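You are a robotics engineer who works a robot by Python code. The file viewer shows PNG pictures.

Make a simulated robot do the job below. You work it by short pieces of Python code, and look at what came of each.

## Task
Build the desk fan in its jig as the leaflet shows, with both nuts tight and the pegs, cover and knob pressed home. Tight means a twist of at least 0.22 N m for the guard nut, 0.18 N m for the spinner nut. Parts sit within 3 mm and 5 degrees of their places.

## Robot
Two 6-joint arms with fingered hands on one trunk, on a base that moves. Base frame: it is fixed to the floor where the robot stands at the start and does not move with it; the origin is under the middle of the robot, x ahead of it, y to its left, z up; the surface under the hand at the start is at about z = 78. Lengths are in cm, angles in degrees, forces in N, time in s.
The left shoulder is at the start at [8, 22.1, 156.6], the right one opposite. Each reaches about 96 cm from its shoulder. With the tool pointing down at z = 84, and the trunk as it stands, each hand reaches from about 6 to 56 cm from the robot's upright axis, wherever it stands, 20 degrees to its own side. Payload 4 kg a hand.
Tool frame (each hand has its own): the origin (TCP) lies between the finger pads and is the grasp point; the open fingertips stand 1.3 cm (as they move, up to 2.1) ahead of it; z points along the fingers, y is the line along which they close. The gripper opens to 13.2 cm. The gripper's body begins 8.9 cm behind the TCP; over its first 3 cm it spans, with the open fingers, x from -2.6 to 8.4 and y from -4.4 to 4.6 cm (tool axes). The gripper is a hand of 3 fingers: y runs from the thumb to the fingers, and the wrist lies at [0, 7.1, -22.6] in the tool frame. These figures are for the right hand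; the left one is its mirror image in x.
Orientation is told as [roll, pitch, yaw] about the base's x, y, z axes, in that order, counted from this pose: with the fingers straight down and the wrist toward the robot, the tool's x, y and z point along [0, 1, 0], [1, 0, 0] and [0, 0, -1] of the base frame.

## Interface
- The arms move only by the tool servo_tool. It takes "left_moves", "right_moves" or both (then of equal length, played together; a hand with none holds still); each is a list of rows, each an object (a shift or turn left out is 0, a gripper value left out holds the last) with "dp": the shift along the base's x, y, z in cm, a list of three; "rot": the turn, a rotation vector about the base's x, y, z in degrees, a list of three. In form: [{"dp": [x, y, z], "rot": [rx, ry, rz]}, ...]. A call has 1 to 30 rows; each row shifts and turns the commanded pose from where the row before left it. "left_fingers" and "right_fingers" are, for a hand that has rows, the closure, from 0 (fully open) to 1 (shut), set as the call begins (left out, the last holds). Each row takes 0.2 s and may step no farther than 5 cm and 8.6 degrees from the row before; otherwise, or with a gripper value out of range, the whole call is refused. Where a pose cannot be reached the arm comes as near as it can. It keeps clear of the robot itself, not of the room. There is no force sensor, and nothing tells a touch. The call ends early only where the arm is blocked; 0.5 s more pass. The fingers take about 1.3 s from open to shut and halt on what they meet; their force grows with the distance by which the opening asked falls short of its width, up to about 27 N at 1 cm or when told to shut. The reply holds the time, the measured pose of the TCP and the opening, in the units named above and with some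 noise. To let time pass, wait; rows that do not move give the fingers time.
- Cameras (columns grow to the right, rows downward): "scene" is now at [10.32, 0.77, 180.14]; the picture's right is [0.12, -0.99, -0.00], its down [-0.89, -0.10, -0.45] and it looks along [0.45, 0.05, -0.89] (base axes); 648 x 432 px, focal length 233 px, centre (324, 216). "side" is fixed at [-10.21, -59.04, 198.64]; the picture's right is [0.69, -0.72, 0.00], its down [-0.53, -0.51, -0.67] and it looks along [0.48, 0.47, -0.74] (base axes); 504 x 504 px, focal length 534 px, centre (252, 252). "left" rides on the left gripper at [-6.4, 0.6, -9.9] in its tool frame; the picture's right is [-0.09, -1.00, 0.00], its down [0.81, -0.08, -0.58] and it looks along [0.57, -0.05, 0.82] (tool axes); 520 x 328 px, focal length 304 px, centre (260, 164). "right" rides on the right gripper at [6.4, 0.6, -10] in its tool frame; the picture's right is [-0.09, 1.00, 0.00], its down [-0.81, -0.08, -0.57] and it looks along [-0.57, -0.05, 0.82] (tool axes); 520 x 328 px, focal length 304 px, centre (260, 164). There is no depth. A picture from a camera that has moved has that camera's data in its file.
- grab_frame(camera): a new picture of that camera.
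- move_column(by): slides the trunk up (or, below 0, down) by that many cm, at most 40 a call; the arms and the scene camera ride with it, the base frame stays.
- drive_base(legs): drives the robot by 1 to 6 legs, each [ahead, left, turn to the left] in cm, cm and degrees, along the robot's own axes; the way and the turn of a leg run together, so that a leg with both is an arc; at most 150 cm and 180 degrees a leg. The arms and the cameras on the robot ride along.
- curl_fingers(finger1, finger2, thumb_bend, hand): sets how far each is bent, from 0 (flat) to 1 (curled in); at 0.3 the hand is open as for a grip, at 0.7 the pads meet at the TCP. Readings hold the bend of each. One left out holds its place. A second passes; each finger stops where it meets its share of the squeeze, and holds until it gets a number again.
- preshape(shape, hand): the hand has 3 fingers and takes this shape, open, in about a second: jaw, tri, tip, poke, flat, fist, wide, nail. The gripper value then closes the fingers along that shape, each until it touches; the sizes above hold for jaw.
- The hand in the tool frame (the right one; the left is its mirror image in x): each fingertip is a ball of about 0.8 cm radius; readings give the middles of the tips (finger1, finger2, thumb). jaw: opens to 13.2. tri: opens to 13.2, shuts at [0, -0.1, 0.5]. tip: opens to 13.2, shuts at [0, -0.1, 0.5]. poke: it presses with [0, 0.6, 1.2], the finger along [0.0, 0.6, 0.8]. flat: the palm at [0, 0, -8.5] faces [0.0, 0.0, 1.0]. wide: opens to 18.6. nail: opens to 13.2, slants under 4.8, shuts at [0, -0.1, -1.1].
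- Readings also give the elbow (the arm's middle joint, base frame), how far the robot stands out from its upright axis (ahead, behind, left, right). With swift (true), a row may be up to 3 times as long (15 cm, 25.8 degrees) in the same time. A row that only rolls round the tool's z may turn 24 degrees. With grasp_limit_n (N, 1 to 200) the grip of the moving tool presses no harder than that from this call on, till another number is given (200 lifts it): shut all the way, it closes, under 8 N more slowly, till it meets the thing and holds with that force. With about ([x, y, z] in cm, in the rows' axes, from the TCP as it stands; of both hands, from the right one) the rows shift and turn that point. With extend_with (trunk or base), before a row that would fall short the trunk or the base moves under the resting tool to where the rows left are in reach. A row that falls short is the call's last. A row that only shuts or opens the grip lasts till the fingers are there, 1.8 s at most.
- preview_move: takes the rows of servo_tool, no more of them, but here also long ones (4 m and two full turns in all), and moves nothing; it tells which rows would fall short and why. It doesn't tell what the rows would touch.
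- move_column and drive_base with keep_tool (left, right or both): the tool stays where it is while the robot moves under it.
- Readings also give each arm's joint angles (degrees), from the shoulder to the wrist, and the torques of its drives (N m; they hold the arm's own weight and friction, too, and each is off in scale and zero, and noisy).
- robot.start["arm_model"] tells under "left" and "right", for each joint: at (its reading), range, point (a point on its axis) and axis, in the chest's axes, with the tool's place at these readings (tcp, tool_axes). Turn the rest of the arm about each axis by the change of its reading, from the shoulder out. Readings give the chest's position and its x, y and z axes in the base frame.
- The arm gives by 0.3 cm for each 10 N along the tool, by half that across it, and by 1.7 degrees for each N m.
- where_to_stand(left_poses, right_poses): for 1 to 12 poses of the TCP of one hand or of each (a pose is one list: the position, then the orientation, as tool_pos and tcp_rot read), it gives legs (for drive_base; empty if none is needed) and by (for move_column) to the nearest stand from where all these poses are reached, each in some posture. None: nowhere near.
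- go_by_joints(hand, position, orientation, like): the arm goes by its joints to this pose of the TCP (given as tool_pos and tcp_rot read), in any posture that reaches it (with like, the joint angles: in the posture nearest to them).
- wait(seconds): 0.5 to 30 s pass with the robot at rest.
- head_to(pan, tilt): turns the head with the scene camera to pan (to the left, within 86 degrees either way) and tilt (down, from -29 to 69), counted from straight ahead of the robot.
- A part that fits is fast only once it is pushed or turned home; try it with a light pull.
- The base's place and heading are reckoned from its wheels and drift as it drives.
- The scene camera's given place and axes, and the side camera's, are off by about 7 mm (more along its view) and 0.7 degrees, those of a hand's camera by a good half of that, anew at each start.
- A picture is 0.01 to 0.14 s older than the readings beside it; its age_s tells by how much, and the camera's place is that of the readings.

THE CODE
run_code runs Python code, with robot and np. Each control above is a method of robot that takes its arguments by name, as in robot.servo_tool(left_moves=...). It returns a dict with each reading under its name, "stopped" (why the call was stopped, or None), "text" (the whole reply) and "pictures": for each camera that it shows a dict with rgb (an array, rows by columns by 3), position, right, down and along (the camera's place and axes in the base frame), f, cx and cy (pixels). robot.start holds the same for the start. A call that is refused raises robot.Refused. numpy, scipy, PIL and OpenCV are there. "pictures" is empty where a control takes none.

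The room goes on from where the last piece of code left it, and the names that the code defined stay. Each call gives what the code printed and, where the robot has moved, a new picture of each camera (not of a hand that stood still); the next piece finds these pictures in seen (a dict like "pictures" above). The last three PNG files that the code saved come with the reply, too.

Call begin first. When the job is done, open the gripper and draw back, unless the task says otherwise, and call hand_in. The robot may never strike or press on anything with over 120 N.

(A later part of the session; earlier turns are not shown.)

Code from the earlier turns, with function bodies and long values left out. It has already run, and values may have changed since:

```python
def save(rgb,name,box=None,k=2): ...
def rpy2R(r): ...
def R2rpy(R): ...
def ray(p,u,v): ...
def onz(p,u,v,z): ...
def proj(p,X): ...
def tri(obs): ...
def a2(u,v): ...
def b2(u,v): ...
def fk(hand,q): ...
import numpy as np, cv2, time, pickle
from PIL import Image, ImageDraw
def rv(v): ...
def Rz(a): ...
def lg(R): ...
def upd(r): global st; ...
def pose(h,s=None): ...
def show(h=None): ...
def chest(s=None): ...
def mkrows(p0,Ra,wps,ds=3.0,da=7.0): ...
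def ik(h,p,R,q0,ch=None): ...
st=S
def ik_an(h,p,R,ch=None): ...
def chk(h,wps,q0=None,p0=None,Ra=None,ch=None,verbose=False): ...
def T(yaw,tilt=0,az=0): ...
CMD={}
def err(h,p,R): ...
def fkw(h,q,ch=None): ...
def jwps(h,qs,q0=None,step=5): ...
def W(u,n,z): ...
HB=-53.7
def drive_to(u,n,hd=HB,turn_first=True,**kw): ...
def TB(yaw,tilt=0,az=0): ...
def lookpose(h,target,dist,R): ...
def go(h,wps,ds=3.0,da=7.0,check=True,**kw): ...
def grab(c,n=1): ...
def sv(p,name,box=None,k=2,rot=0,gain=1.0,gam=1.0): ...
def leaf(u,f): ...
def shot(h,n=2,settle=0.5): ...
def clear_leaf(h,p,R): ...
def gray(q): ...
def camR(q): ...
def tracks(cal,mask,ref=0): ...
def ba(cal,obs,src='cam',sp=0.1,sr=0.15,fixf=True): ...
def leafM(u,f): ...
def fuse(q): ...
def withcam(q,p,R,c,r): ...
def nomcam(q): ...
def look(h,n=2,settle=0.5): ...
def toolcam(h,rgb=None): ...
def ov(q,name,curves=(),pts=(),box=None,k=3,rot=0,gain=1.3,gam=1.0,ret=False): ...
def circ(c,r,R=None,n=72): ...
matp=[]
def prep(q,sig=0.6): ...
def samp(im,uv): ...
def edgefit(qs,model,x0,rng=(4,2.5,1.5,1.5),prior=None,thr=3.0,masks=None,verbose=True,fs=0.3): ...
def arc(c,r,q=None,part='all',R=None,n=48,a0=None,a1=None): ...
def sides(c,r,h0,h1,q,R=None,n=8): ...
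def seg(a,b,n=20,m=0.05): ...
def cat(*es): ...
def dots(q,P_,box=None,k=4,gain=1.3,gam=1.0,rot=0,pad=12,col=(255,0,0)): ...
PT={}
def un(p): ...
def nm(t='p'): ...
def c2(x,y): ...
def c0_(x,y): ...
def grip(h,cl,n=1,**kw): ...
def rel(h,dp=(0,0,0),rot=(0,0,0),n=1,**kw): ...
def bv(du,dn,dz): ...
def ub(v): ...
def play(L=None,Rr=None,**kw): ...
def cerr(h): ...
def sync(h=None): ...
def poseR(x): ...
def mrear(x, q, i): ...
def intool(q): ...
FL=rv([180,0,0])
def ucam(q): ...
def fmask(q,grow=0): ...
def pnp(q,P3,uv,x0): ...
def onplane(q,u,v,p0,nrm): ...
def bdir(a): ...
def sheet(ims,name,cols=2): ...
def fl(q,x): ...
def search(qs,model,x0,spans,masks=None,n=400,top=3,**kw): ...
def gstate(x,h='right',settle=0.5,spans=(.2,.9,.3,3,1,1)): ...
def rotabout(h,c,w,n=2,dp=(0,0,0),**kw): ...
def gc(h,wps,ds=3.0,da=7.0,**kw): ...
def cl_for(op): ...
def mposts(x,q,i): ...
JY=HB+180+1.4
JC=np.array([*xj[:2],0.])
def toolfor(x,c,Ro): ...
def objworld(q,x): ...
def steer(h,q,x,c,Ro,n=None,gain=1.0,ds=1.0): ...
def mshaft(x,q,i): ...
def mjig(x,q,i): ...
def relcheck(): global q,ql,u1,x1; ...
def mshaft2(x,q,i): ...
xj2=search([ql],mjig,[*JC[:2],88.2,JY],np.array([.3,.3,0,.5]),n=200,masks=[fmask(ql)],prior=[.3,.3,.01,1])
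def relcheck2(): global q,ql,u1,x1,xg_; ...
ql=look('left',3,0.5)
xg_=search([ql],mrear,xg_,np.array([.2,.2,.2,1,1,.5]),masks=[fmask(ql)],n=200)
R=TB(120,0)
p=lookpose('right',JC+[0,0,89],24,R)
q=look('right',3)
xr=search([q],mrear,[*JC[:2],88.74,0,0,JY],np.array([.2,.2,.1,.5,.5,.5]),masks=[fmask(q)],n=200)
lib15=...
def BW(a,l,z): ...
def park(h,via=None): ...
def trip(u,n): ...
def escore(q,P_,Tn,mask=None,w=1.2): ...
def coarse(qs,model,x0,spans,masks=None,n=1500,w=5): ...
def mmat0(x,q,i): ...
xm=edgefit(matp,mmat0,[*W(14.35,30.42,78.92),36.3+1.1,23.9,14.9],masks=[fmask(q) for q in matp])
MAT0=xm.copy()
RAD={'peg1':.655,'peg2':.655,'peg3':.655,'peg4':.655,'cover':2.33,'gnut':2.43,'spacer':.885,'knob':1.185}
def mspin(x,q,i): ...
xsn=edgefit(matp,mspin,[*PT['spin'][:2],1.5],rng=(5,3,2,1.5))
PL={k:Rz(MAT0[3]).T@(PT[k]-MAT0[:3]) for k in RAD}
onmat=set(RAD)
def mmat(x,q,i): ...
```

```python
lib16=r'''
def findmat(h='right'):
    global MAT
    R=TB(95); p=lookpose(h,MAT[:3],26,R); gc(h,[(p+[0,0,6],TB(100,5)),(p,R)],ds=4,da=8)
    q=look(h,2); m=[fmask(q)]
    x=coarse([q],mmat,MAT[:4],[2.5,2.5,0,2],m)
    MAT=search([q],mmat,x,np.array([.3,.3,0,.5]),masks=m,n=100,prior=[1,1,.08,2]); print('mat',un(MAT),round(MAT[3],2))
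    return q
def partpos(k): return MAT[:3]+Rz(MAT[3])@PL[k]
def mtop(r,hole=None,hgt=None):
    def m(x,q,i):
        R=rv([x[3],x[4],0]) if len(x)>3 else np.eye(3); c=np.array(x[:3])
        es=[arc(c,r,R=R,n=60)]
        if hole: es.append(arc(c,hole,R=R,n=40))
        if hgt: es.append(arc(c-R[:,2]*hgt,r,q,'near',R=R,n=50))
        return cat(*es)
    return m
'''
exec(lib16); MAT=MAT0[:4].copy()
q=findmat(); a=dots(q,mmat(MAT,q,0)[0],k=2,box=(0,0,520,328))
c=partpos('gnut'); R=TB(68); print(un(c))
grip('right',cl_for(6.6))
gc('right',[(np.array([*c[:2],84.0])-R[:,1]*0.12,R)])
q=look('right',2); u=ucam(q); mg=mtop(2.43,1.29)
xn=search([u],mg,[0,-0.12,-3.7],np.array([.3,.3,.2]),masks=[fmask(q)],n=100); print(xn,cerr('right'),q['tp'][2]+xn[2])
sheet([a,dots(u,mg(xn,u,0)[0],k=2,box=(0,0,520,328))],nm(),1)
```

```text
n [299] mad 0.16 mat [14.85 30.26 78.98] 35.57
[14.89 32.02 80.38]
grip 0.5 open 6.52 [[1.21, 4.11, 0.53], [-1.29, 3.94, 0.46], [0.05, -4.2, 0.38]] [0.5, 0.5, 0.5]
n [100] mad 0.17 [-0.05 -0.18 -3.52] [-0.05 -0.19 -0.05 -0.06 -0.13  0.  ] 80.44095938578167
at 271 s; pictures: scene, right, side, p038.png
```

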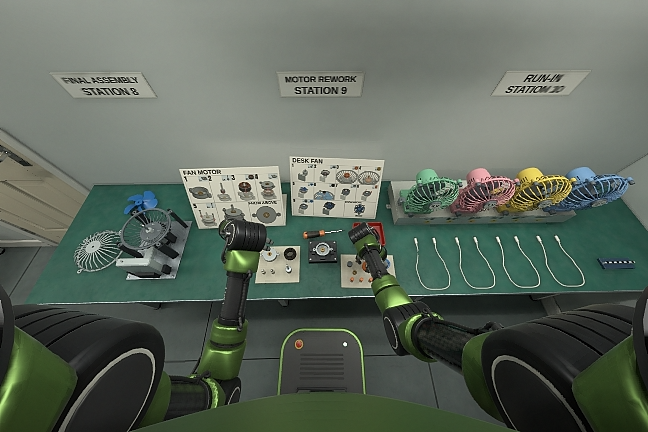

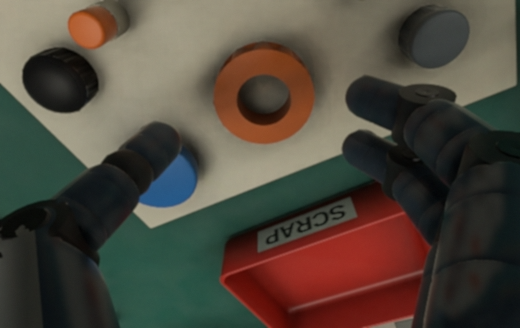

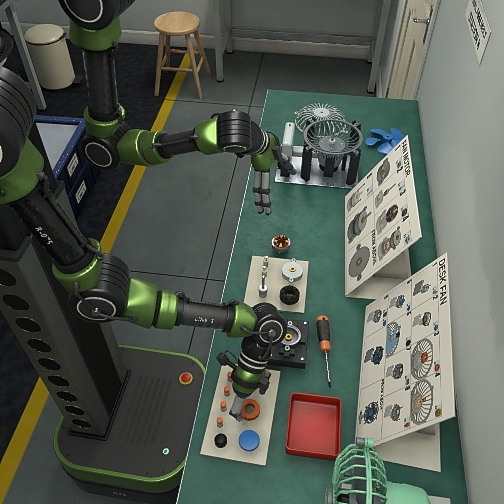

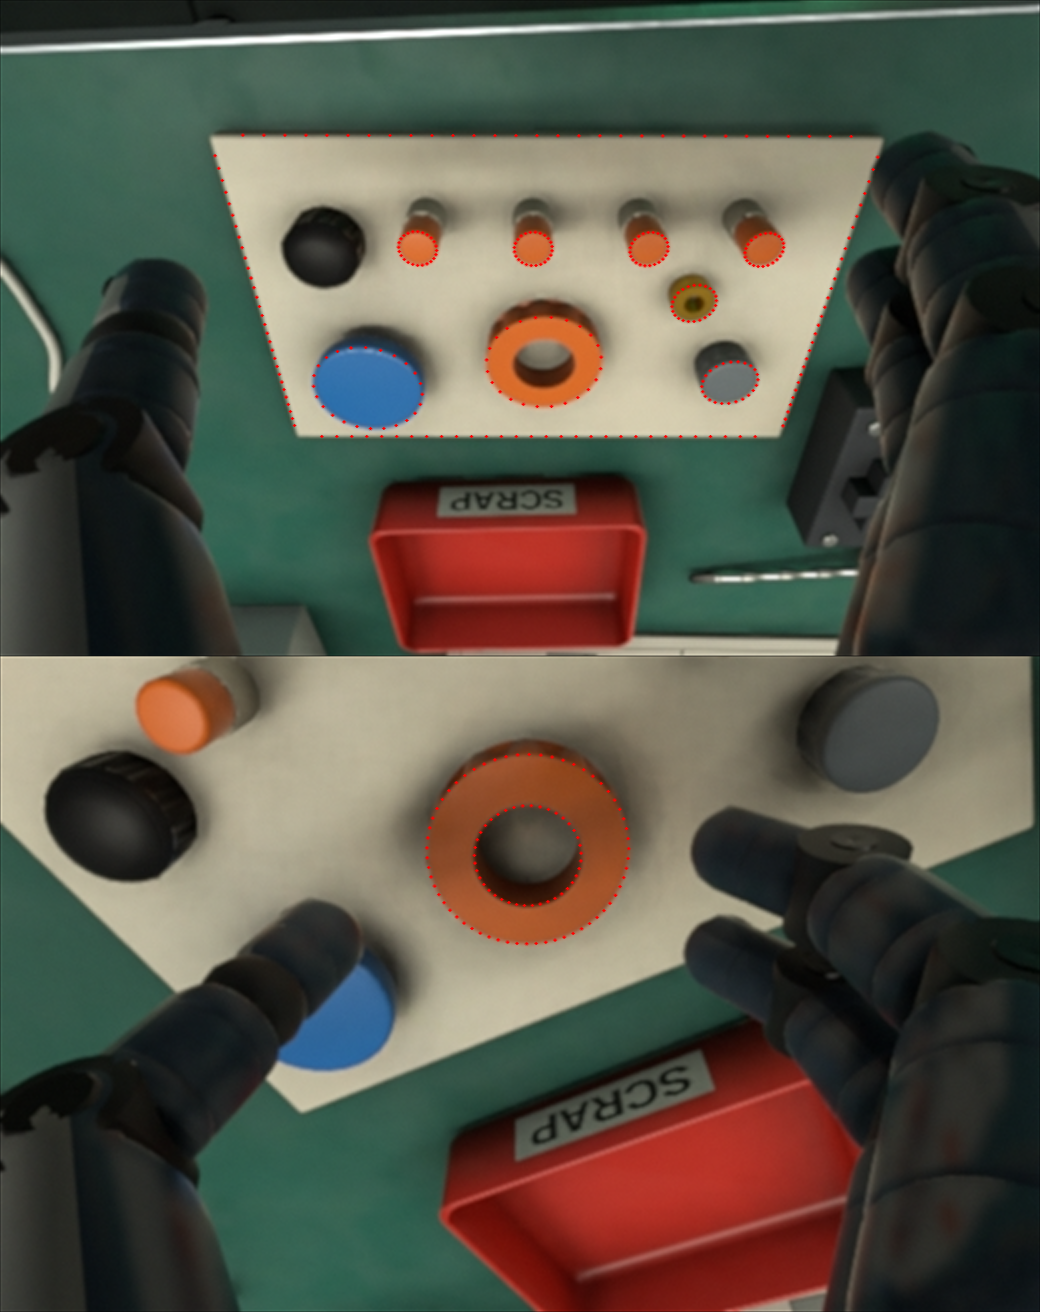

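```python
def tmove(h,v,n=None,**kw):
    """shift along the upright tool frame"""
    d=CMD[h][1]@FL@np.asarray(v,float); return rel(h,d,n=n or max(1,int(np.ceil(np.linalg.norm(d)/1.2))),**kw)
def inhand(h,model,x,spans=(.3,.3,.3,3,3),settle=0.5,prior=None,n=2,**kw):
    q=look(h,n,settle); u=ucam(q); x=search([u],model,x,np.array(spans[:len(x)]),masks=[fmask(q)],n=120,prior=prior,**kw); print('inhand',x,'open',st[h+'_opening'],'cerr',cerr(h)); return x,q,u
tmove('right',[-0.05,-0.06,-3.46])
xn,q,u=inhand('right',mg,[0,-0.12,-0.1])
grip('right',1.0,n=3,grasp_limit_n=15)
mg2=mtop(2.43,1.29,1.4)
xn,q,u=inhand('right',mg2,[*xn,0,0])
rel('right',[0,0,4],n=4)
xn,q,u=inhand('right',mg2,xn); print(q['tips'])
Image.fromarray(dots(u,mg2(xn,u,0)[0],k=4,box=(130,60,390,260),gain=1.8)).save(nm())
```

```text
n [98] mad 0.17 inhand [ 0.02 -0.09 -0.08] open 6.56 cerr [-0.11 -0.12 -0.05 -0.06 -0.13  0.  ]
grip 1.0 open 4.28 [[1.16, 2.93, 0.51], [-1.24, 2.97, 0.48], [0.01, -2.88, 0.26]] [0.57, 0.57, 0.57]
n [103] mad 0.2 inhand [-0.02 -0.17 -0.04  0.95  0.34] open 4.28 cerr [-0.11 -0.12 -0.05 -0.06 -0.13  0.  ]
n [90] mad 0.27 inhand [ 0.   -0.22  0.01  2.92  1.15] open 4.28 cerr [ 0.15 -0.07 -0.12 -0.06 -0.13  0.  ]
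[[ 1.16  2.93  0.51]
 [-1.24  2.97  0.48]
 [ 0.01 -2.88  0.26]]
at 277 s; pictures: scene, right, side, p039.png
```

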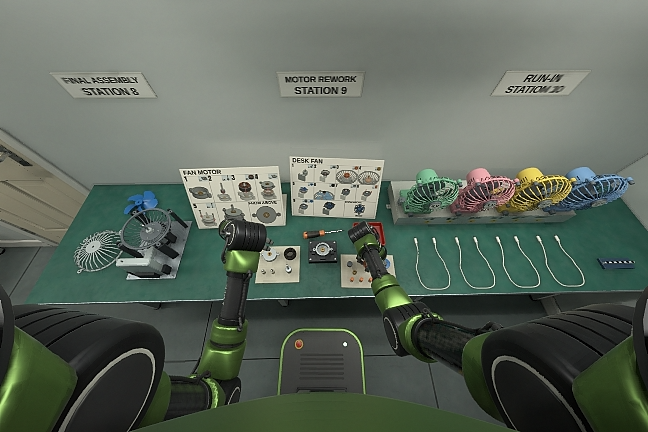

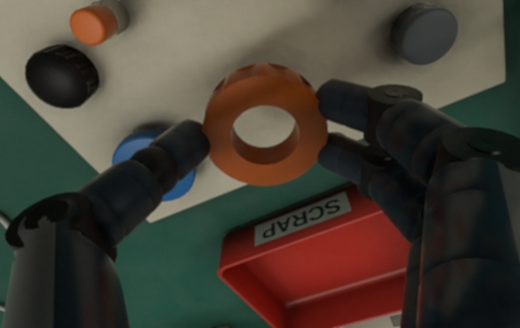

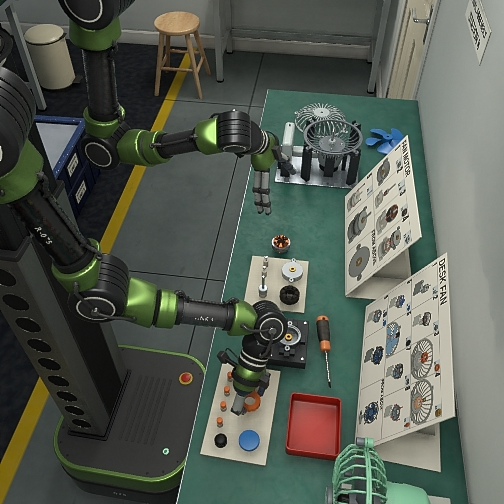

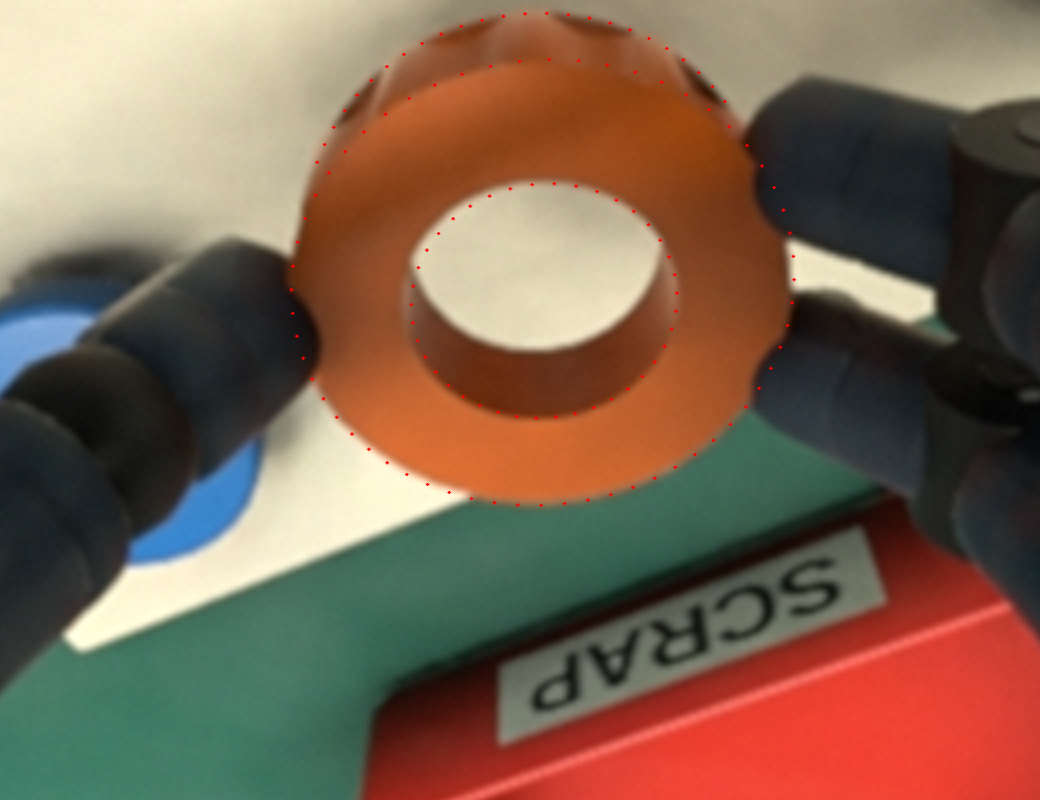

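```python
def mring(x,q,i,r=None,hole=None,hgt=None):
    R=rv([x[3],x[4],0]); c=np.array(x[:3]); 
    if r is None: r,hole,hgt=x[5:8]
    d=R.T@(np.asarray(q['position'])-c); az=np.degrees(np.arctan2(d[1],d[0]))
    return cat(arc(c,r,R=R,n=60),arc(c,hole,R=R,n=40),arc(c-R[:,2]*hgt,r,q,'near',R=R,n=50),arc(c-R[:,2]*hgt,hole,R=R,n=16,a0=az+130,a1=az+230))
xx=edgefit([u],mring,[*xn,2.42,1.3,1.4],masks=[fmask(q)],prior=[1,1,1,5,5,.03,.1,.1]); print(np.round(xx,3).tolist())
NUT=tuple(xx[5:8]); mnut=lambda x,q,i:mring(x,q,i,*NUT)
xn,q,u=inhand('right',mnut,xx[:5],settle=3)
onmat.discard('gnut')
park('right',[(CMD['right'][0]+[0,0,8],TB(90,5))])
trip(108.9,-9)
lib17=r'''
def mjig2(x,q,i): return mrear([x[0],x[1],x[2],0,0,x[3]],q,i)
def findjig(q,spans=(2,2,0,2),model=None):
    m=[fmask(q)]; model=model or mjig2
    x=coarse([q],model,JG,spans,m) if spans[0]>0.6 else JG
    x=search([q],model,x,np.array([.25,.25,.15,.5]),masks=m,n=150); print('jig',un(x),round(x[3]-HB-180,2)); return x
'''
exec(lib17); JG=np.array([*JC[:2],88.75,JY])
RL=TB(-140,20,-45); gc('left',[(lookpose('left',JC+[0,0,91],33,RL),RL)],ds=4,da=8)
ql=look('left',2); JGL=findjig(ql)
Image.fromarray(dots(ql,mjig2(JGL,ql,0)[0],k=3,gain=1.3)).save(nm())
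```

```text
n [115] mad 0.17 [0.012, -0.187, 0.023, 1.066, 0.57, 2.421, 1.322, 1.367]
n [117] mad 0.2 inhand [ 0.01 -0.12 -0.02 -0.02  0.56] open 4.13 cerr [ 0.14 -0.06 -0.13 -0.06 -0.13  0.  ]
base u,n [110.3   -9.01] -53.5
n [366] mad 0.18 jig [110.57  43.71  88.66] 1.26
at 288 s; pictures: scene, right, left, side, p040.png
```

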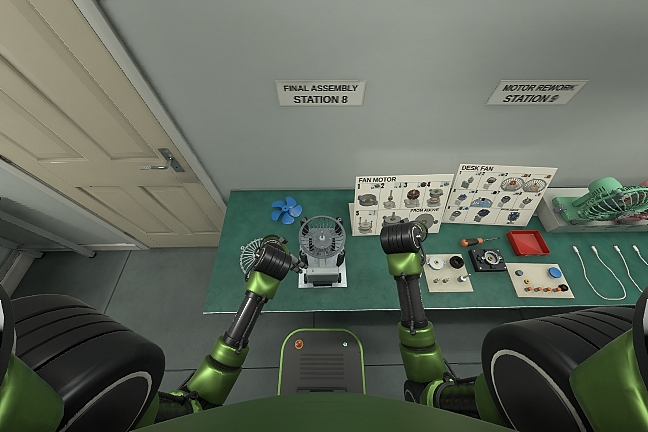

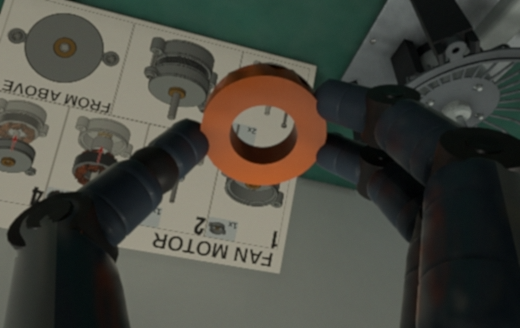

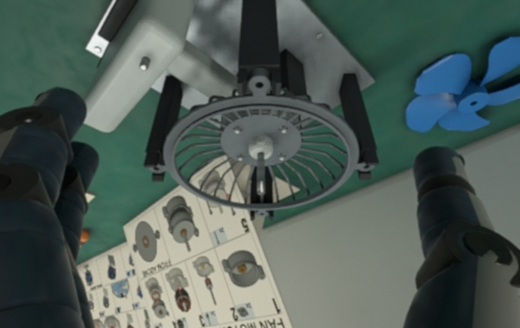

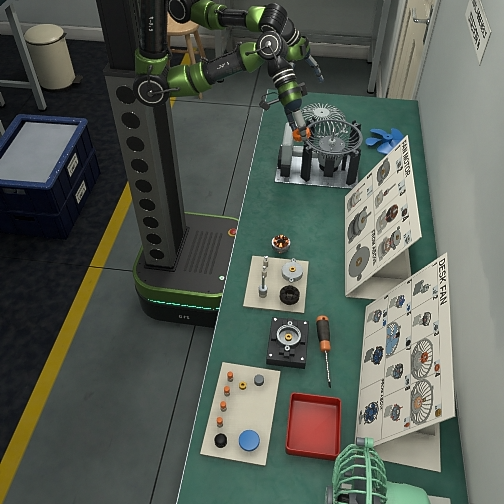

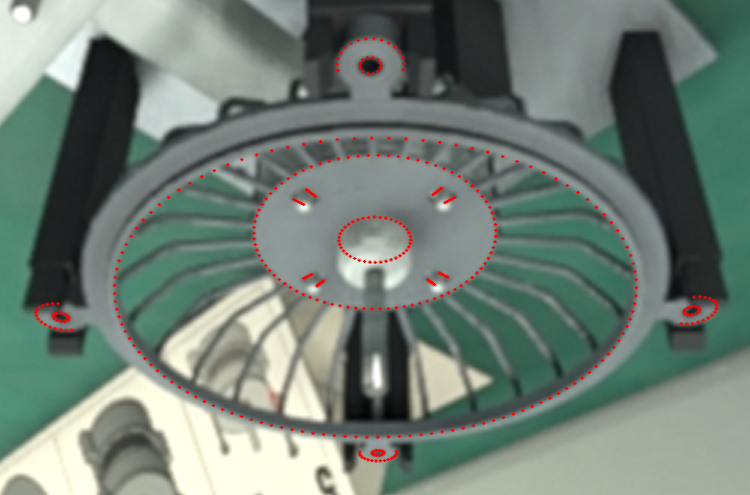

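```python
JG=JGL+[*bv(-0.08,0.05,0.1),0]
ax=np.array([*JG[:2],0])
q0=None
for z in (90.5,):
    wps=[(ax+[0,0,98],TB(150))]+[(ax+[0,0,z],TB(y)) for y in range(150,-131,-20)]
    qq=np.array(st['right_joint angles']); p0,Ra=pose('right')
    for w in wps:
        c=chk('right',[w],q0=qq,p0=p0,Ra=Ra); qq=c[2]; p0,Ra=w; print(round(R2rpy(w[1])[2]-HB),c[0],c[1],qq)
gc('right',[(ax+bv(-8,-4,104),TB(135,8)),(ax+[0,0,98],TB(150))],ds=3,da=7)
xn,q,u=inhand('right',mnut,xn)
def nmask(q,x,r,hgt,grow=3):
    """finger mask plus the held cylinder"""
    m=fmask(q); u=ucam(q); R=rv([x[3],x[4],0]) if len(x)>3 else np.eye(3); c=np.array(x[:3])
    uv=proj(u,np.vstack([circ(c,r,R),circ(c-R[:,2]*hgt,r,R)])); h=cv2.convexHull(np.round(uv).astype(np.int32))
    cv2.fillConvexPoly(m,h,0); cv2.polylines(m,[h],True,0,2*grow); return m
m=nmask(q,xn,2.43,1.4); JR=search([q],mjig2,JG,np.array([.3,.3,.2,.5]),masks=[m],n=200); print(un(JR),JR[3]-HB-180)
cw,Rw=objworld(q,[*xn,0]); print(ub(cw-JR[:3]),Rw[:,2])
Image.fromarray(dots(q,mjig2(JR,q,0)[0],k=2.5,gain=1.5,box=(0,0,520,328))).save(nm())
```

```text
150 0.0 21.6 [ -33.   14.    0.   80.  -36.  -76. -113.]
150 0.0 42.0 [ -33.   16.    0.   64.  -39.  -66. -105.]
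130 0.0 37.7 [-34.  21.   0.  57. -41. -77. -87.]
110 0.0 27.6 [-34.  26.   0.  49. -39. -87. -70.]
90 0.0 20.4 [-33.  32.   0.  38. -33. -95. -53.]
70 0.0 17.5 [-31.  40.   0.  25. -24. -97. -35.]
50 0.31 10.1 [-29.  46.   0.  12. -13. -96. -18.]
30 0.56 10.1 [-27.  47.   0.  12.  -2. -97.  -3.]
10 0.56 10.1 [-24.  46.   0.  12.   9. -97.  12.]
-10 0.32 6.0 [-22.  48.   0.   8.  20. -92.  26.]
-30 0.65 0.0 [-20.  50.   0.   2.  30. -84.  38.]
-50 1.71 0.0 [-18.  50.   0.   2.  38. -77.  51.]
-70 2.97 0.0 [-18.  49.   0.   2.  45. -70.  65.]
-90 4.32 0.0 [-17.  49.   0.   2.  49. -60.  79.]
-110 5.64 0.0 [-18.  48.   0.   2.  49. -49.  97.]
230 6.7 0.0 [-21.  48.   0.   2.  38. -37. 123.]
n [114] mad 0.21 inhand [ 0.02 -0.11  0.03  0.25  0.11] open 4.14 cerr [-0.24  0.12  0.2  -0.14  0.04 -0.1 ]
n [178] mad 0.24 [110.47  43.73  88.78] 1.3259144258745152
[-0.16  0.1   9.5 ] [-0.    0.01  1.  ]
at 292 s; pictures: scene, right, side, p041.png
```

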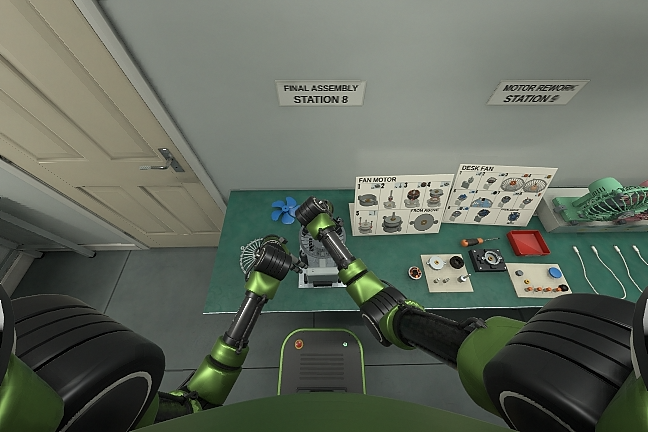

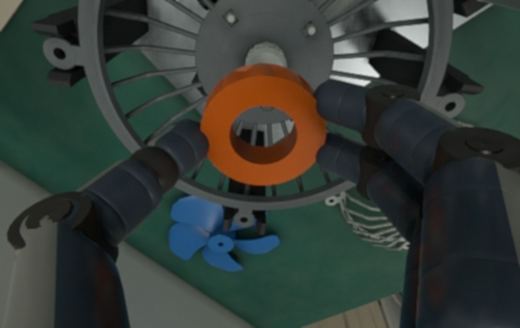

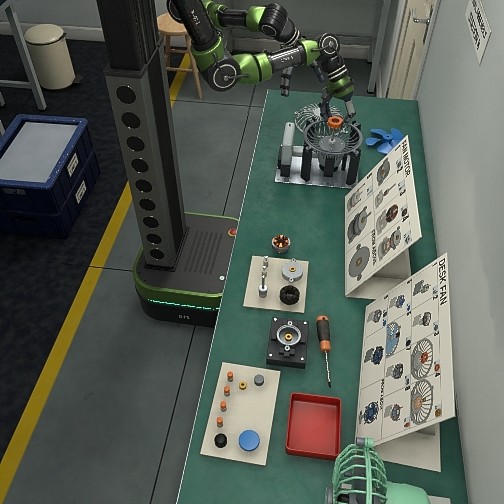

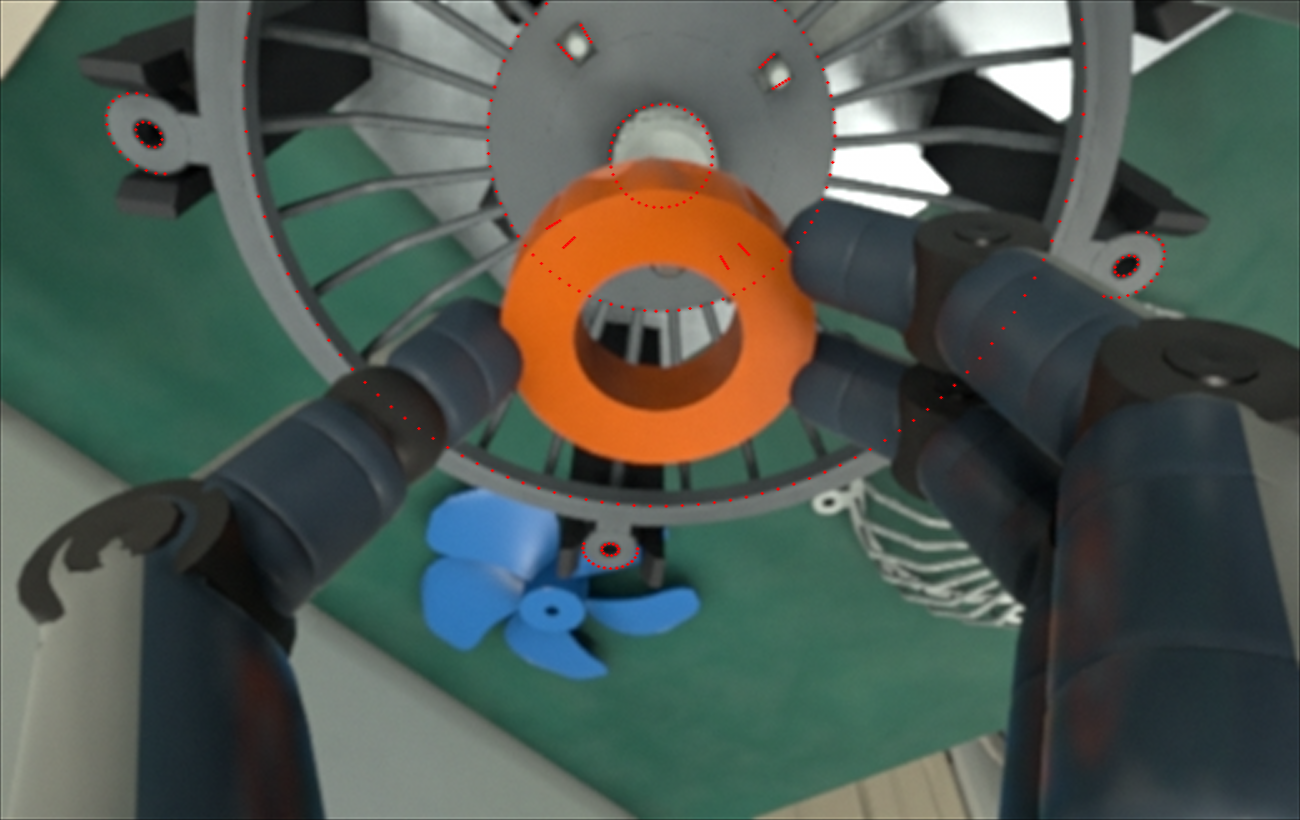

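```python
def nutcheck(model=None,r=2.43,hgt=1.4,spans=(.15,.15,.3,3,3)):
    global xn,q,u,JR,cw,Rw
    xn,q,u=inhand('right',model or mnut,xn,spans=spans)
    JR=search([q],mjig2,JG,np.array([.3,.3,.2,.5]),masks=[nmask(q,xn,r,hgt)],n=120)
    cw,Rw=objworld(q,[*xn,0]); print('   part-jig',ub(cw-JR[:3]),'axis',np.degrees(ub(Rw[:,2])[:2]),'tq',st['right_joint torques'][3:])
    return cw-JR[:3]
d=cw-JR[:3]; rel('right',[-d[0],-d[1],2.95-d[2]],n=7)
d=nutcheck()
ql=look('left',2,0)
sheet([dots(q,mjig2(JR,q,0)[0],k=3,gain=1.5,box=(130,20,390,260)),ov(ql,'',k=6,gain=1.4,box=(195,100,325,220),ret=True)],nm(),2)
```

```text
n [106] mad 0.21 inhand [ 0.03 -0.08  0.04 -0.2  -0.35] open 4.11 cerr [-0.17 -0.09  0.03 -0.    0.   -0.1 ]
n [107] mad 0.22    part-jig [ 0.01 -0.05  2.71] axis [0.24 0.32] tq [8.76, -0.45, -0.21, 0.02]
at 295 s; pictures: scene, right, side, p042.png
```

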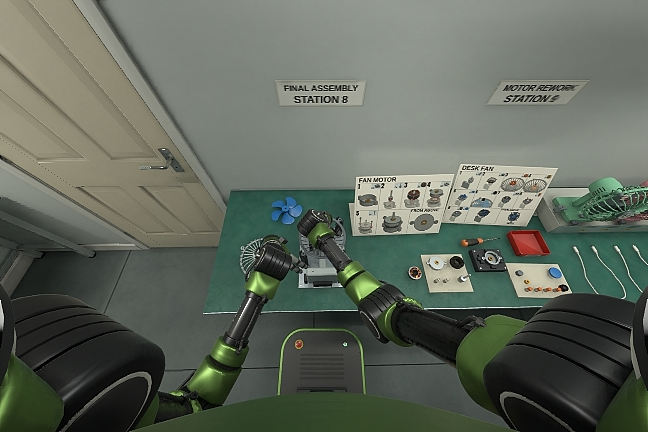

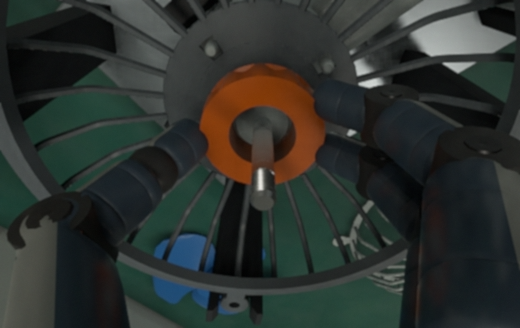

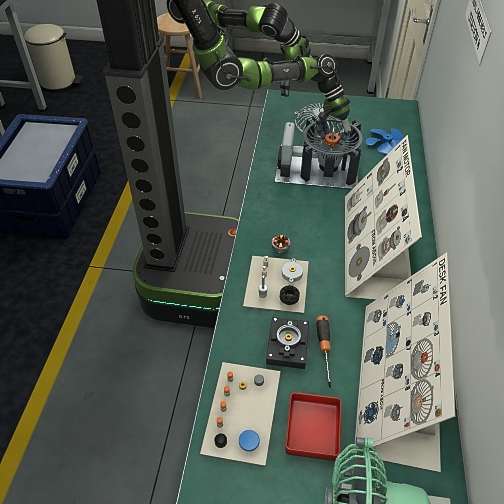

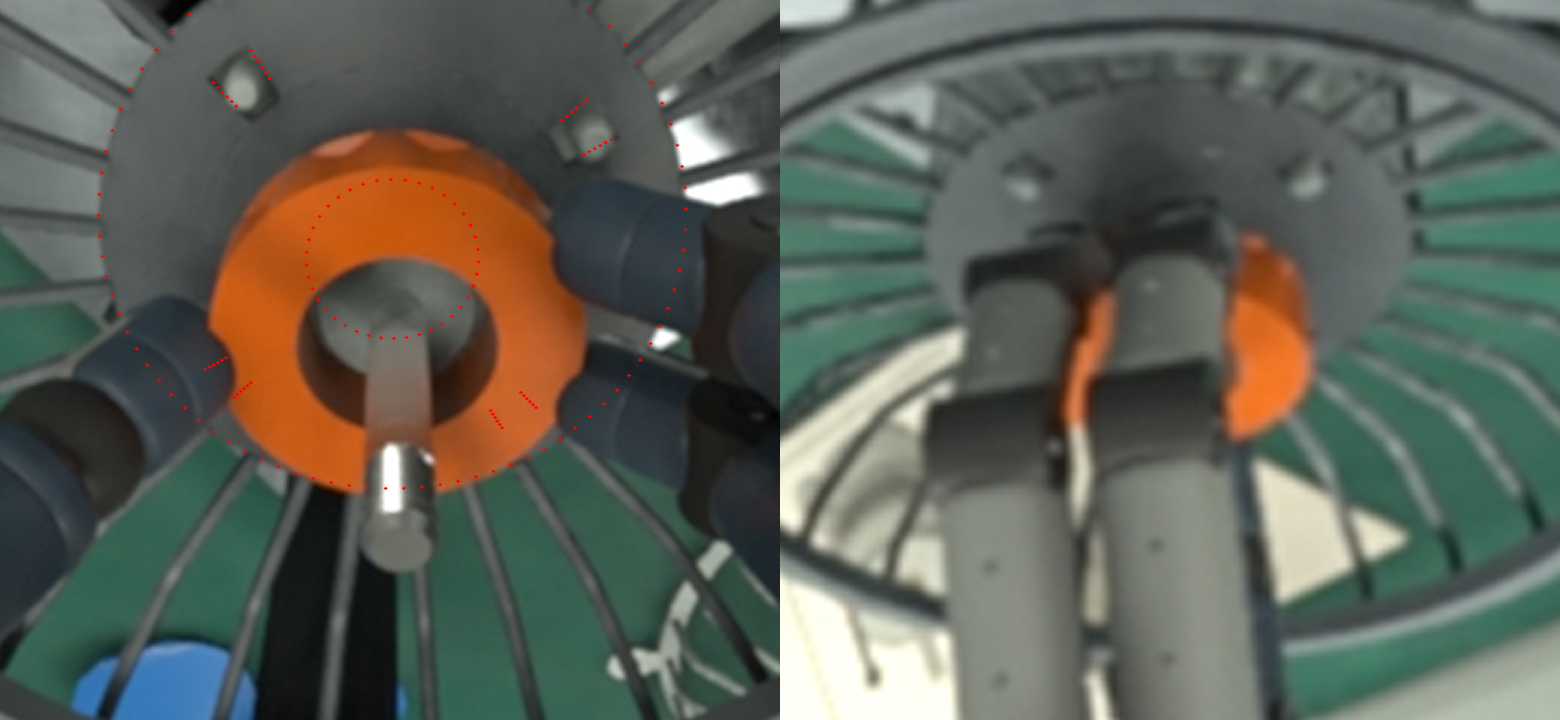

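```python
for i in range(5):
    rel('right',[0,0,-0.2]); dn=nutcheck()
    if cerr('right')[2]>0.3 or xn[2]>0.2: break
    d=dn
```

```text
n [106] mad 0.23 inhand [ 0.04 -0.08  0.07 -0.25 -0.35] open 4.11 cerr [-0.16 -0.09  0.21 -0.    0.   -0.1 ]
n [108] mad 0.2    part-jig [ 0.01 -0.06  2.72] axis [0.23 0.37] tq [7.94, -0.03, 0.17, 0.19]
n [108] mad 0.18 inhand [ 0.03 -0.09  0.1  -0.15 -0.36] open 4.11 cerr [-0.17 -0.08  0.37 -0.05  0.09 -0.1 ]
n [111] mad 0.17    part-jig [ 0.01 -0.05  2.71] axis [0.23 0.28] tq [6.6, -0.16, 0.06, 0.12]
at 297 s; pictures: scene, side
```

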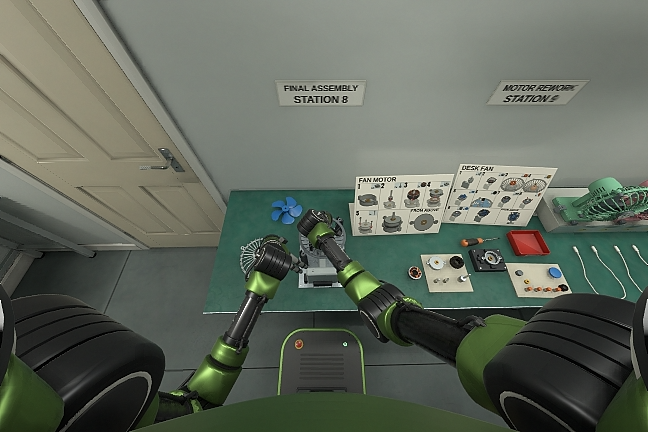

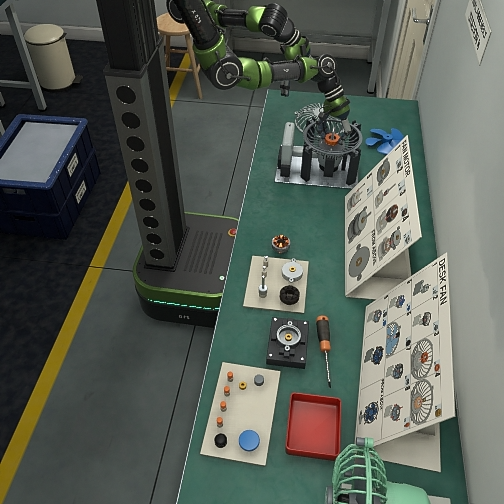

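```python
def twist(h,ang,dz=0,off=None,step=6):
    p,R=CMD[h]; c=p+R@FL@np.r_[(off if off is not None else xn)[:2],0]
    return rotabout(h,c,[0,0,ang],n=max(1,int(np.ceil(abs(ang)/step))),dp=[0,0,dz])
def yawB(h): return (R2rpy(pose(h)[1])[2]-HB+180)%360-180
rel('right',[0,0,0.08])
for i in range(3):
    twist('right',-28); d=nutcheck(); print('yaw',round(yawB('right'),1))
sheet([dots(q,mjig2(JR,q,0)[0],k=3,gain=1.5,box=(130,20,390,260)),ov(look('left',2,0),'',k=6,gain=1.4,box=(195,100,325,220),ret=True)],nm(),2)
```

```text
n [106] mad 0.25 inhand [ 0.03 -0.1   0.06 -0.26 -0.82] open 4.11 cerr [-0.15 -0.05  0.25 -0.12  0.19  0.1 ]
n [123] mad 0.15    part-jig [ 0.01 -0.05  2.65] axis [0.02 0.68] tq [7.02, -0.61, 0.32, 0.37]
yaw 122.1
n [104] mad 0.18 inhand [ 0.01 -0.09  0.04 -0.01 -0.4 ] open 4.14 cerr [-0.13 -0.05  0.23 -0.11 -0.19 -0.1 ]
n [81] mad 0.17    part-jig [ 0.02 -0.04  2.6 ] axis [0.15 0.34] tq [6.92, -0.31, -0.33, 0.2]
yaw 93.9
n [106] mad 0.26 inhand [ 0.01 -0.08  0.08 -0.36 -0.24] open 4.16 cerr [-0.08  0.12  0.24  0.03 -0.31  0.  ]
n [109] mad 0.16    part-jig [ 0.03 -0.06  2.61] axis [-0.11  0.18] tq [6.35, 0.15, -0.64, 0.01]
yaw 66.0
at 303 s; pictures: scene, right, side, p043.png
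```

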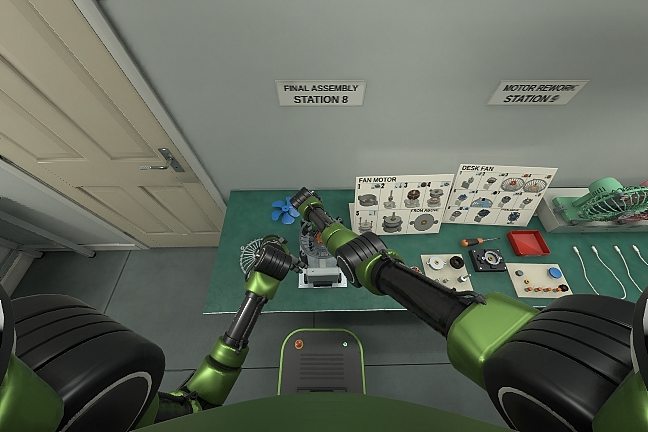

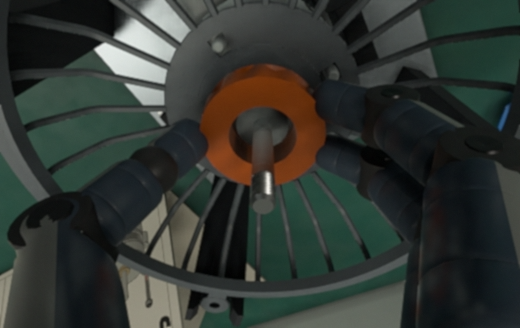

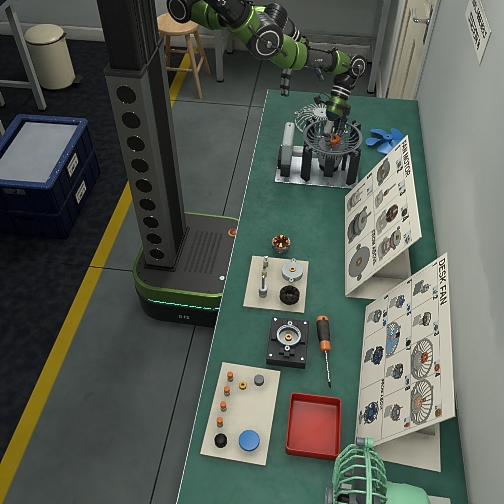

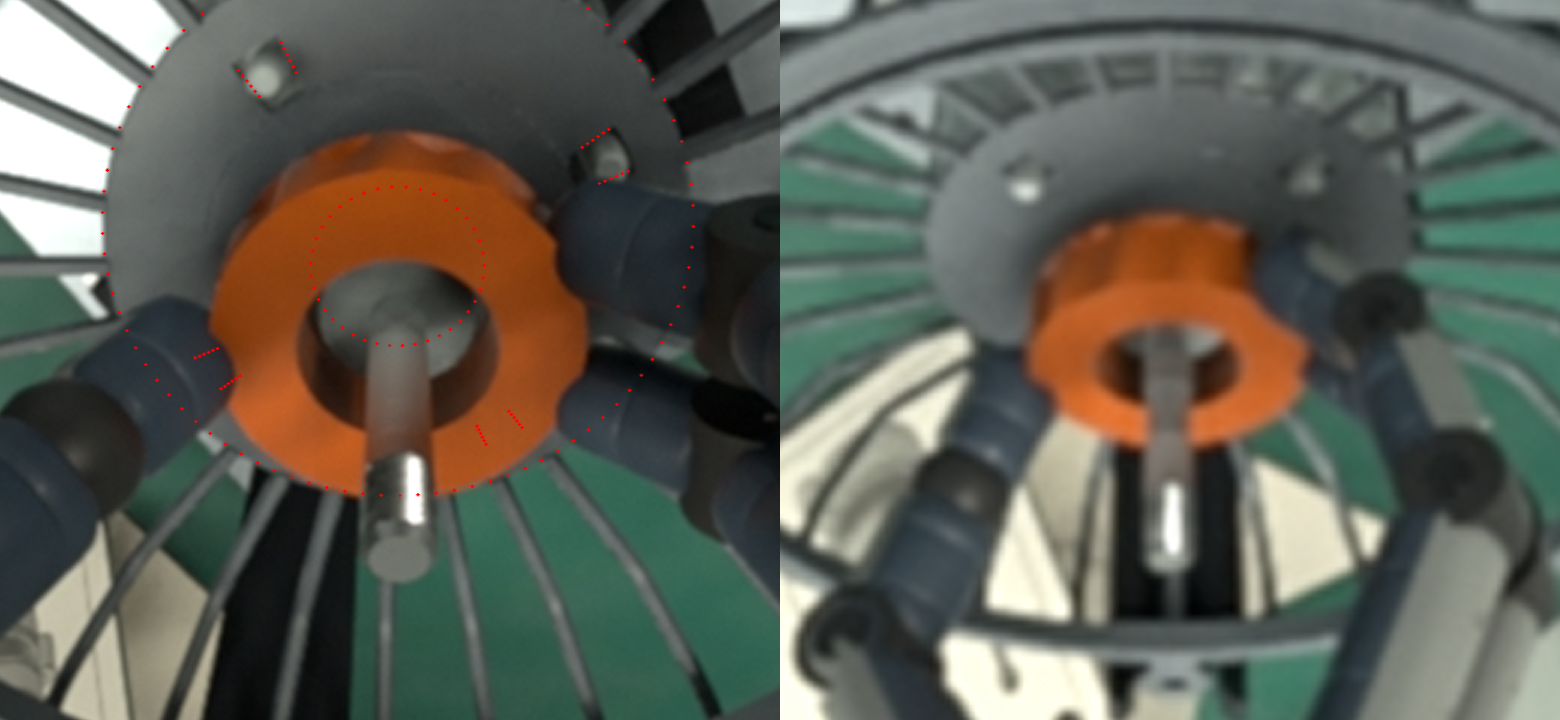

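```python
rel('right',[0,0,0.2])
grip('right',cl_for(6.2),n=2)
d=nutcheck()
cp,cR=chest()
for dz in (-2,-3.5,-5):
  for z in (91.4,90.1):
    qq=np.array(st['right_joint angles']); out=[]
    qq,_=ik('right',ax+[0,0,z],TB(170),[-30,15,0,70,-35,-60,-120],(cp+[0,0,dz],cR))
    for y in range(170,-131,-20):
        qq,e=ik('right',ax+[0,0,z],TB(y),qq,(cp+[0,0,dz],cR)); out.append((y,round(e,1),int(qq[3]),int(qq[5]),int(qq[6])))
    print(dz,z,'maxerr',max(o[1] for o in out),'min elbow',min(o[2] for o in out),'min J6',min(o[3] for o in out),'J7',out[0][4],out[-1][4])
```

```text
grip 0.53 open 6.11 [[1.16, 3.87, 0.51], [-1.19, 3.84, 0.44], [0.06, -4.0, 0.31]] [0.51, 0.52, 0.51]
n [126] mad 0.21 inhand [-0.   -0.01 -0.02 -0.35 -0.19] open 6.11 cerr [-0.04 -0.04  0.17  0.16 -0.37  0.1 ]
n [120] mad 0.15    part-jig [ 0.04 -0.06  2.62] axis [-0.06  0.18] tq [7.03, -0.17, -0.57, 0.14]
-2 91.4 maxerr 0.0 min elbow 30 min J6 -110 J7 -129 144
-2 90.1 maxerr 0.0 min elbow 20 min J6 -104 J7 -127 143
-3.5 91.4 maxerr 0.0 min elbow 37 min J6 -114 J7 -130 145
-3.5 90.1 maxerr 0.0 min elbow 32 min J6 -111 J7 -129 144
-5 91.4 maxerr 1.0 min elbow 32 min J6 -114 J7 -132 146
-5 90.1 maxerr 0.1 min elbow 37 min J6 -114 J7 -130 145
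at 305 s; pictures: scene, right, side
```

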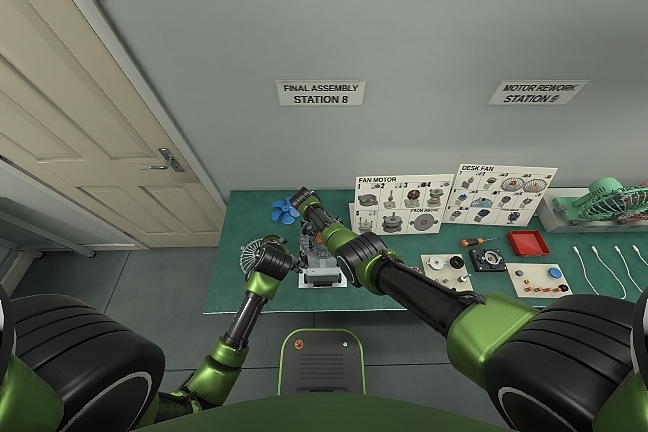

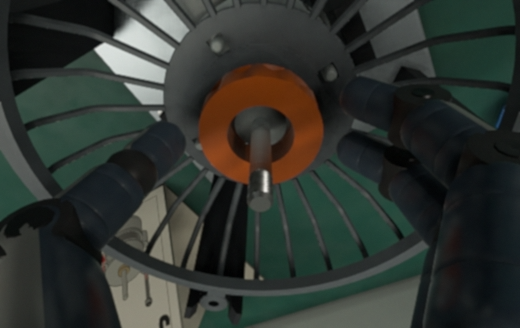

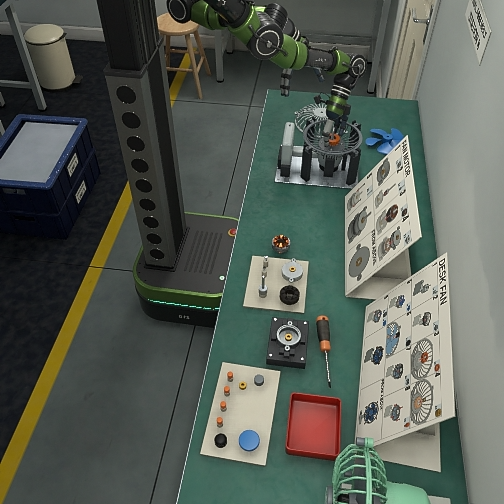

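```python
rel('right',[0,0,2.0],n=2)
upd(robot.move_column(by=-2)); upd(robot.wait(seconds=0.5)); sync()
twist('right',168-yawB('right'),off=[0,0],step=8)
def quiet(f,*a,**k):
    import io,contextlib
    with contextlib.redirect_stdout(io.StringIO()): return f(*a,**k)
def line(tag=''):
    print(tag,'yaw',round(yawB('right'),1),'inhand',xn,'open',st['right_opening'],'rel',ub(cw-JR[:3]),'cerr',cerr('right'))
def regrip(target=(0,-0.12,-0.05),lim=12):
    global C0
    quiet(nutcheck,spans=(.4,.4,.4,2,2)); line('pre')
    tmove('right',xn[:3]-np.array(target)); upd(robot.wait(seconds=0.5)); C0=cerr('right')
    quiet(grip,'right',1.0,n=2,grasp_limit_n=lim); quiet(nutcheck); line('grip')
regrip()
for i in range(6):
    twist('right',-48,dz=-0.055,step=8); quiet(nutcheck); line()
```

```text
pre yaw 167.5 inhand [-0.07  0.07 -0.01 -0.02 -0.33] open 6.12 rel [ 0.02 -0.03  2.62] cerr [-0.08  0.04  0.03  0.41 -0.01 -0.5 ]
grip yaw 167.4 inhand [ 0.01 -0.15 -0.    0.   -0.32] open 4.38 rel [ 0.02 -0.03  2.63] cerr [-0.06  0.06  0.09  0.51  0.01 -0.6 ]
 yaw 119.7 inhand [-0.05 -0.18 -0.05 -0.27 -0.34] open 4.32 rel [ 0.02 -0.06  2.55] cerr [-0.12 -0.09  0.06  0.1   0.17 -0.3 ]
 yaw 71.6 inhand [-0.06 -0.18  0.01 -0.14 -0.27] open 4.31 rel [ 0.01 -0.04  2.54] cerr [-0.1  -0.04  0.02 -0.03  0.41 -0.4 ]
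 yaw 23.7 inhand [-0.04 -0.17  0.02 -0.1  -0.44] open 4.31 rel [ 0.05 -0.05  2.51] cerr [-0.11  0.02  0.03 -0.31  0.03 -0.3 ]
 yaw -24.2 inhand [-0.06 -0.17  0.01  0.06 -0.33] open 4.31 rel [0.09 0.02 2.5 ] cerr [-0.15  0.11 -0.03 -0.23 -0.21 -0.2 ]
 yaw -72.4 inhand [-0.06 -0.13 -0.01 -0.11 -0.33] open 4.33 rel [ 0.06 -0.    2.41] cerr [-0.11  0.04  0.04 -0.22 -0.35 -0.4 ]
 yaw -120.4 inhand [-0.04 -0.12  0.02 -0.23 -0.35] open 4.33 rel [ 0.04 -0.    2.36] cerr [-0.17  0.09  0.08  0.14 -0.04 -0.4 ]
at 327 s; pictures: scene, right, left, side
```

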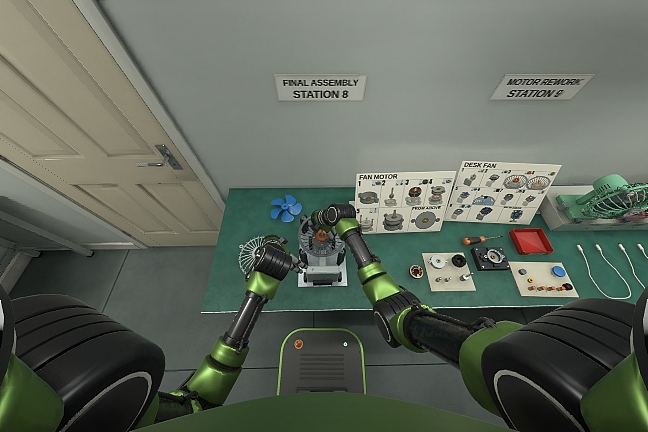

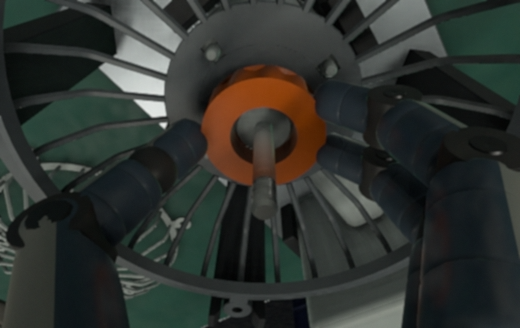

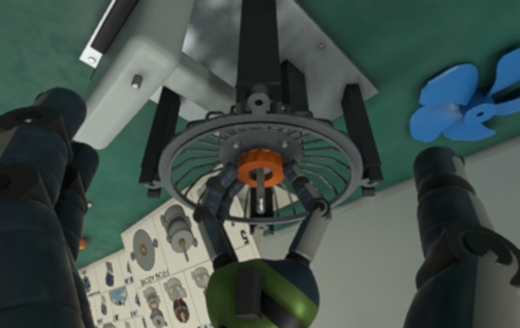

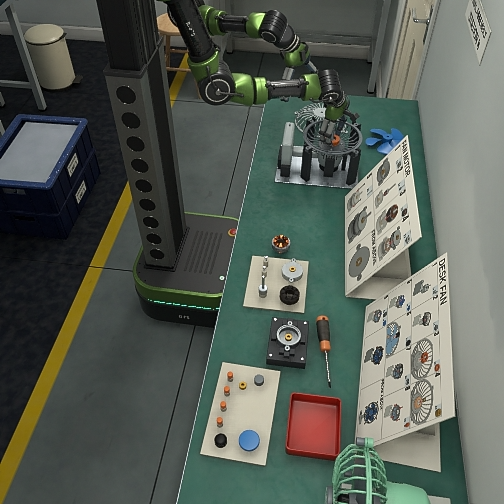

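```python
def backoff(to=168):
    quiet(grip,'right',cl_for(6.2),n=2)
    y=yawB('right'); twist('right',to-y,off=[0,0],step=8.4)
for s_ in range(2):
    backoff(); regrip()
    for i in range(4):
        twist('right',-72,dz=-0.07,step=8); quiet(nutcheck); line()
        if abs(cerr('right')[5]-C0[5])>0.9: raise SystemExit('resistance')
```

```text
pre yaw 168.4 inhand [ 0.11 -0.09  0.08  0.2  -0.17] open 6.15 rel [ 0.02 -0.03  2.39] cerr [-0.   -0.06 -0.06  0.61  0.02  0.1 ]
grip yaw 168.3 inhand [ 0.01 -0.12  0.    0.13 -0.23] open 4.3 rel [ 0.01 -0.03  2.4 ] cerr [-0.13  0.01 -0.09  0.71  0.04 -0.  ]
 yaw 96.1 inhand [-0.01 -0.14 -0.06  0.18 -0.4 ] open 4.28 rel [ 0.03 -0.03  2.26] cerr [-0.06 -0.02  0.05 -0.06  0.41 -0.2 ]
 yaw 24.1 inhand [ 0.01 -0.11  0.02 -0.41 -0.26] open 4.29 rel [ 0.05 -0.05  2.27] cerr [-0.05  0.13 -0.08 -0.14  0.17 -0.2 ]
 yaw -47.9 inhand [ 0.01 -0.18 -0.07 -0.25 -0.41] open 4.26 rel [ 0.05 -0.02  2.16] cerr [-0.15  0.07 -0.09 -0.13 -0.29 -0.2 ]
 yaw -120.0 inhand [ 0.02 -0.17 -0.03 -0.1  -0.53] open 4.2 rel [0.02 0.01 2.13] cerr [-0.18  0.1   0.05  0.36 -0.02 -0.3 ]
pre yaw 168.1 inhand [ 0.21 -0.05  0.02  0.03 -0.26] open 6.16 rel [ 0.02 -0.03  2.15] cerr [-0.09 -0.03  0.03  0.31 -0.04 -0.1 ]
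grip yaw 168.1 inhand [ 0.02 -0.13 -0.01  0.04 -0.23] open 4.33 rel [ 0.02 -0.03  2.14] cerr [-0.17 -0.05 -0.13  0.41 -0.02 -0.1 ]
 yaw 95.9 inhand [-0.02 -0.13 -0.03 -0.25 -0.44] open 4.32 rel [ 0.03 -0.04  2.04] cerr [-0.08 -0.07 -0.12  0.01  0.1  -0.3 ]
 yaw 23.9 inhand [ 0.02 -0.19  0.03 -0.59 -0.39] open 4.32 rel [ 0.04 -0.04  2.03] cerr [-0.26 -0.02 -0.2   0.05 -0.13 -0.3 ]
 yaw -48.0 inhand [ 0.04 -0.24 -0.   -0.31 -0.48] open 4.36 rel [ 0.07 -0.    1.94] cerr [-0.18 -0.13 -0.15 -0.12 -0.43 -0.2 ]
 yaw -119.9 inhand [ 0.07 -0.15  0.02 -0.5  -0.51] open 4.42 rel [0.04 0.01 1.91] cerr [-0.17 -0.29 -0.02  0.41 -0.11 -0.1 ]
at 376 s; pictures: scene, right, side
```

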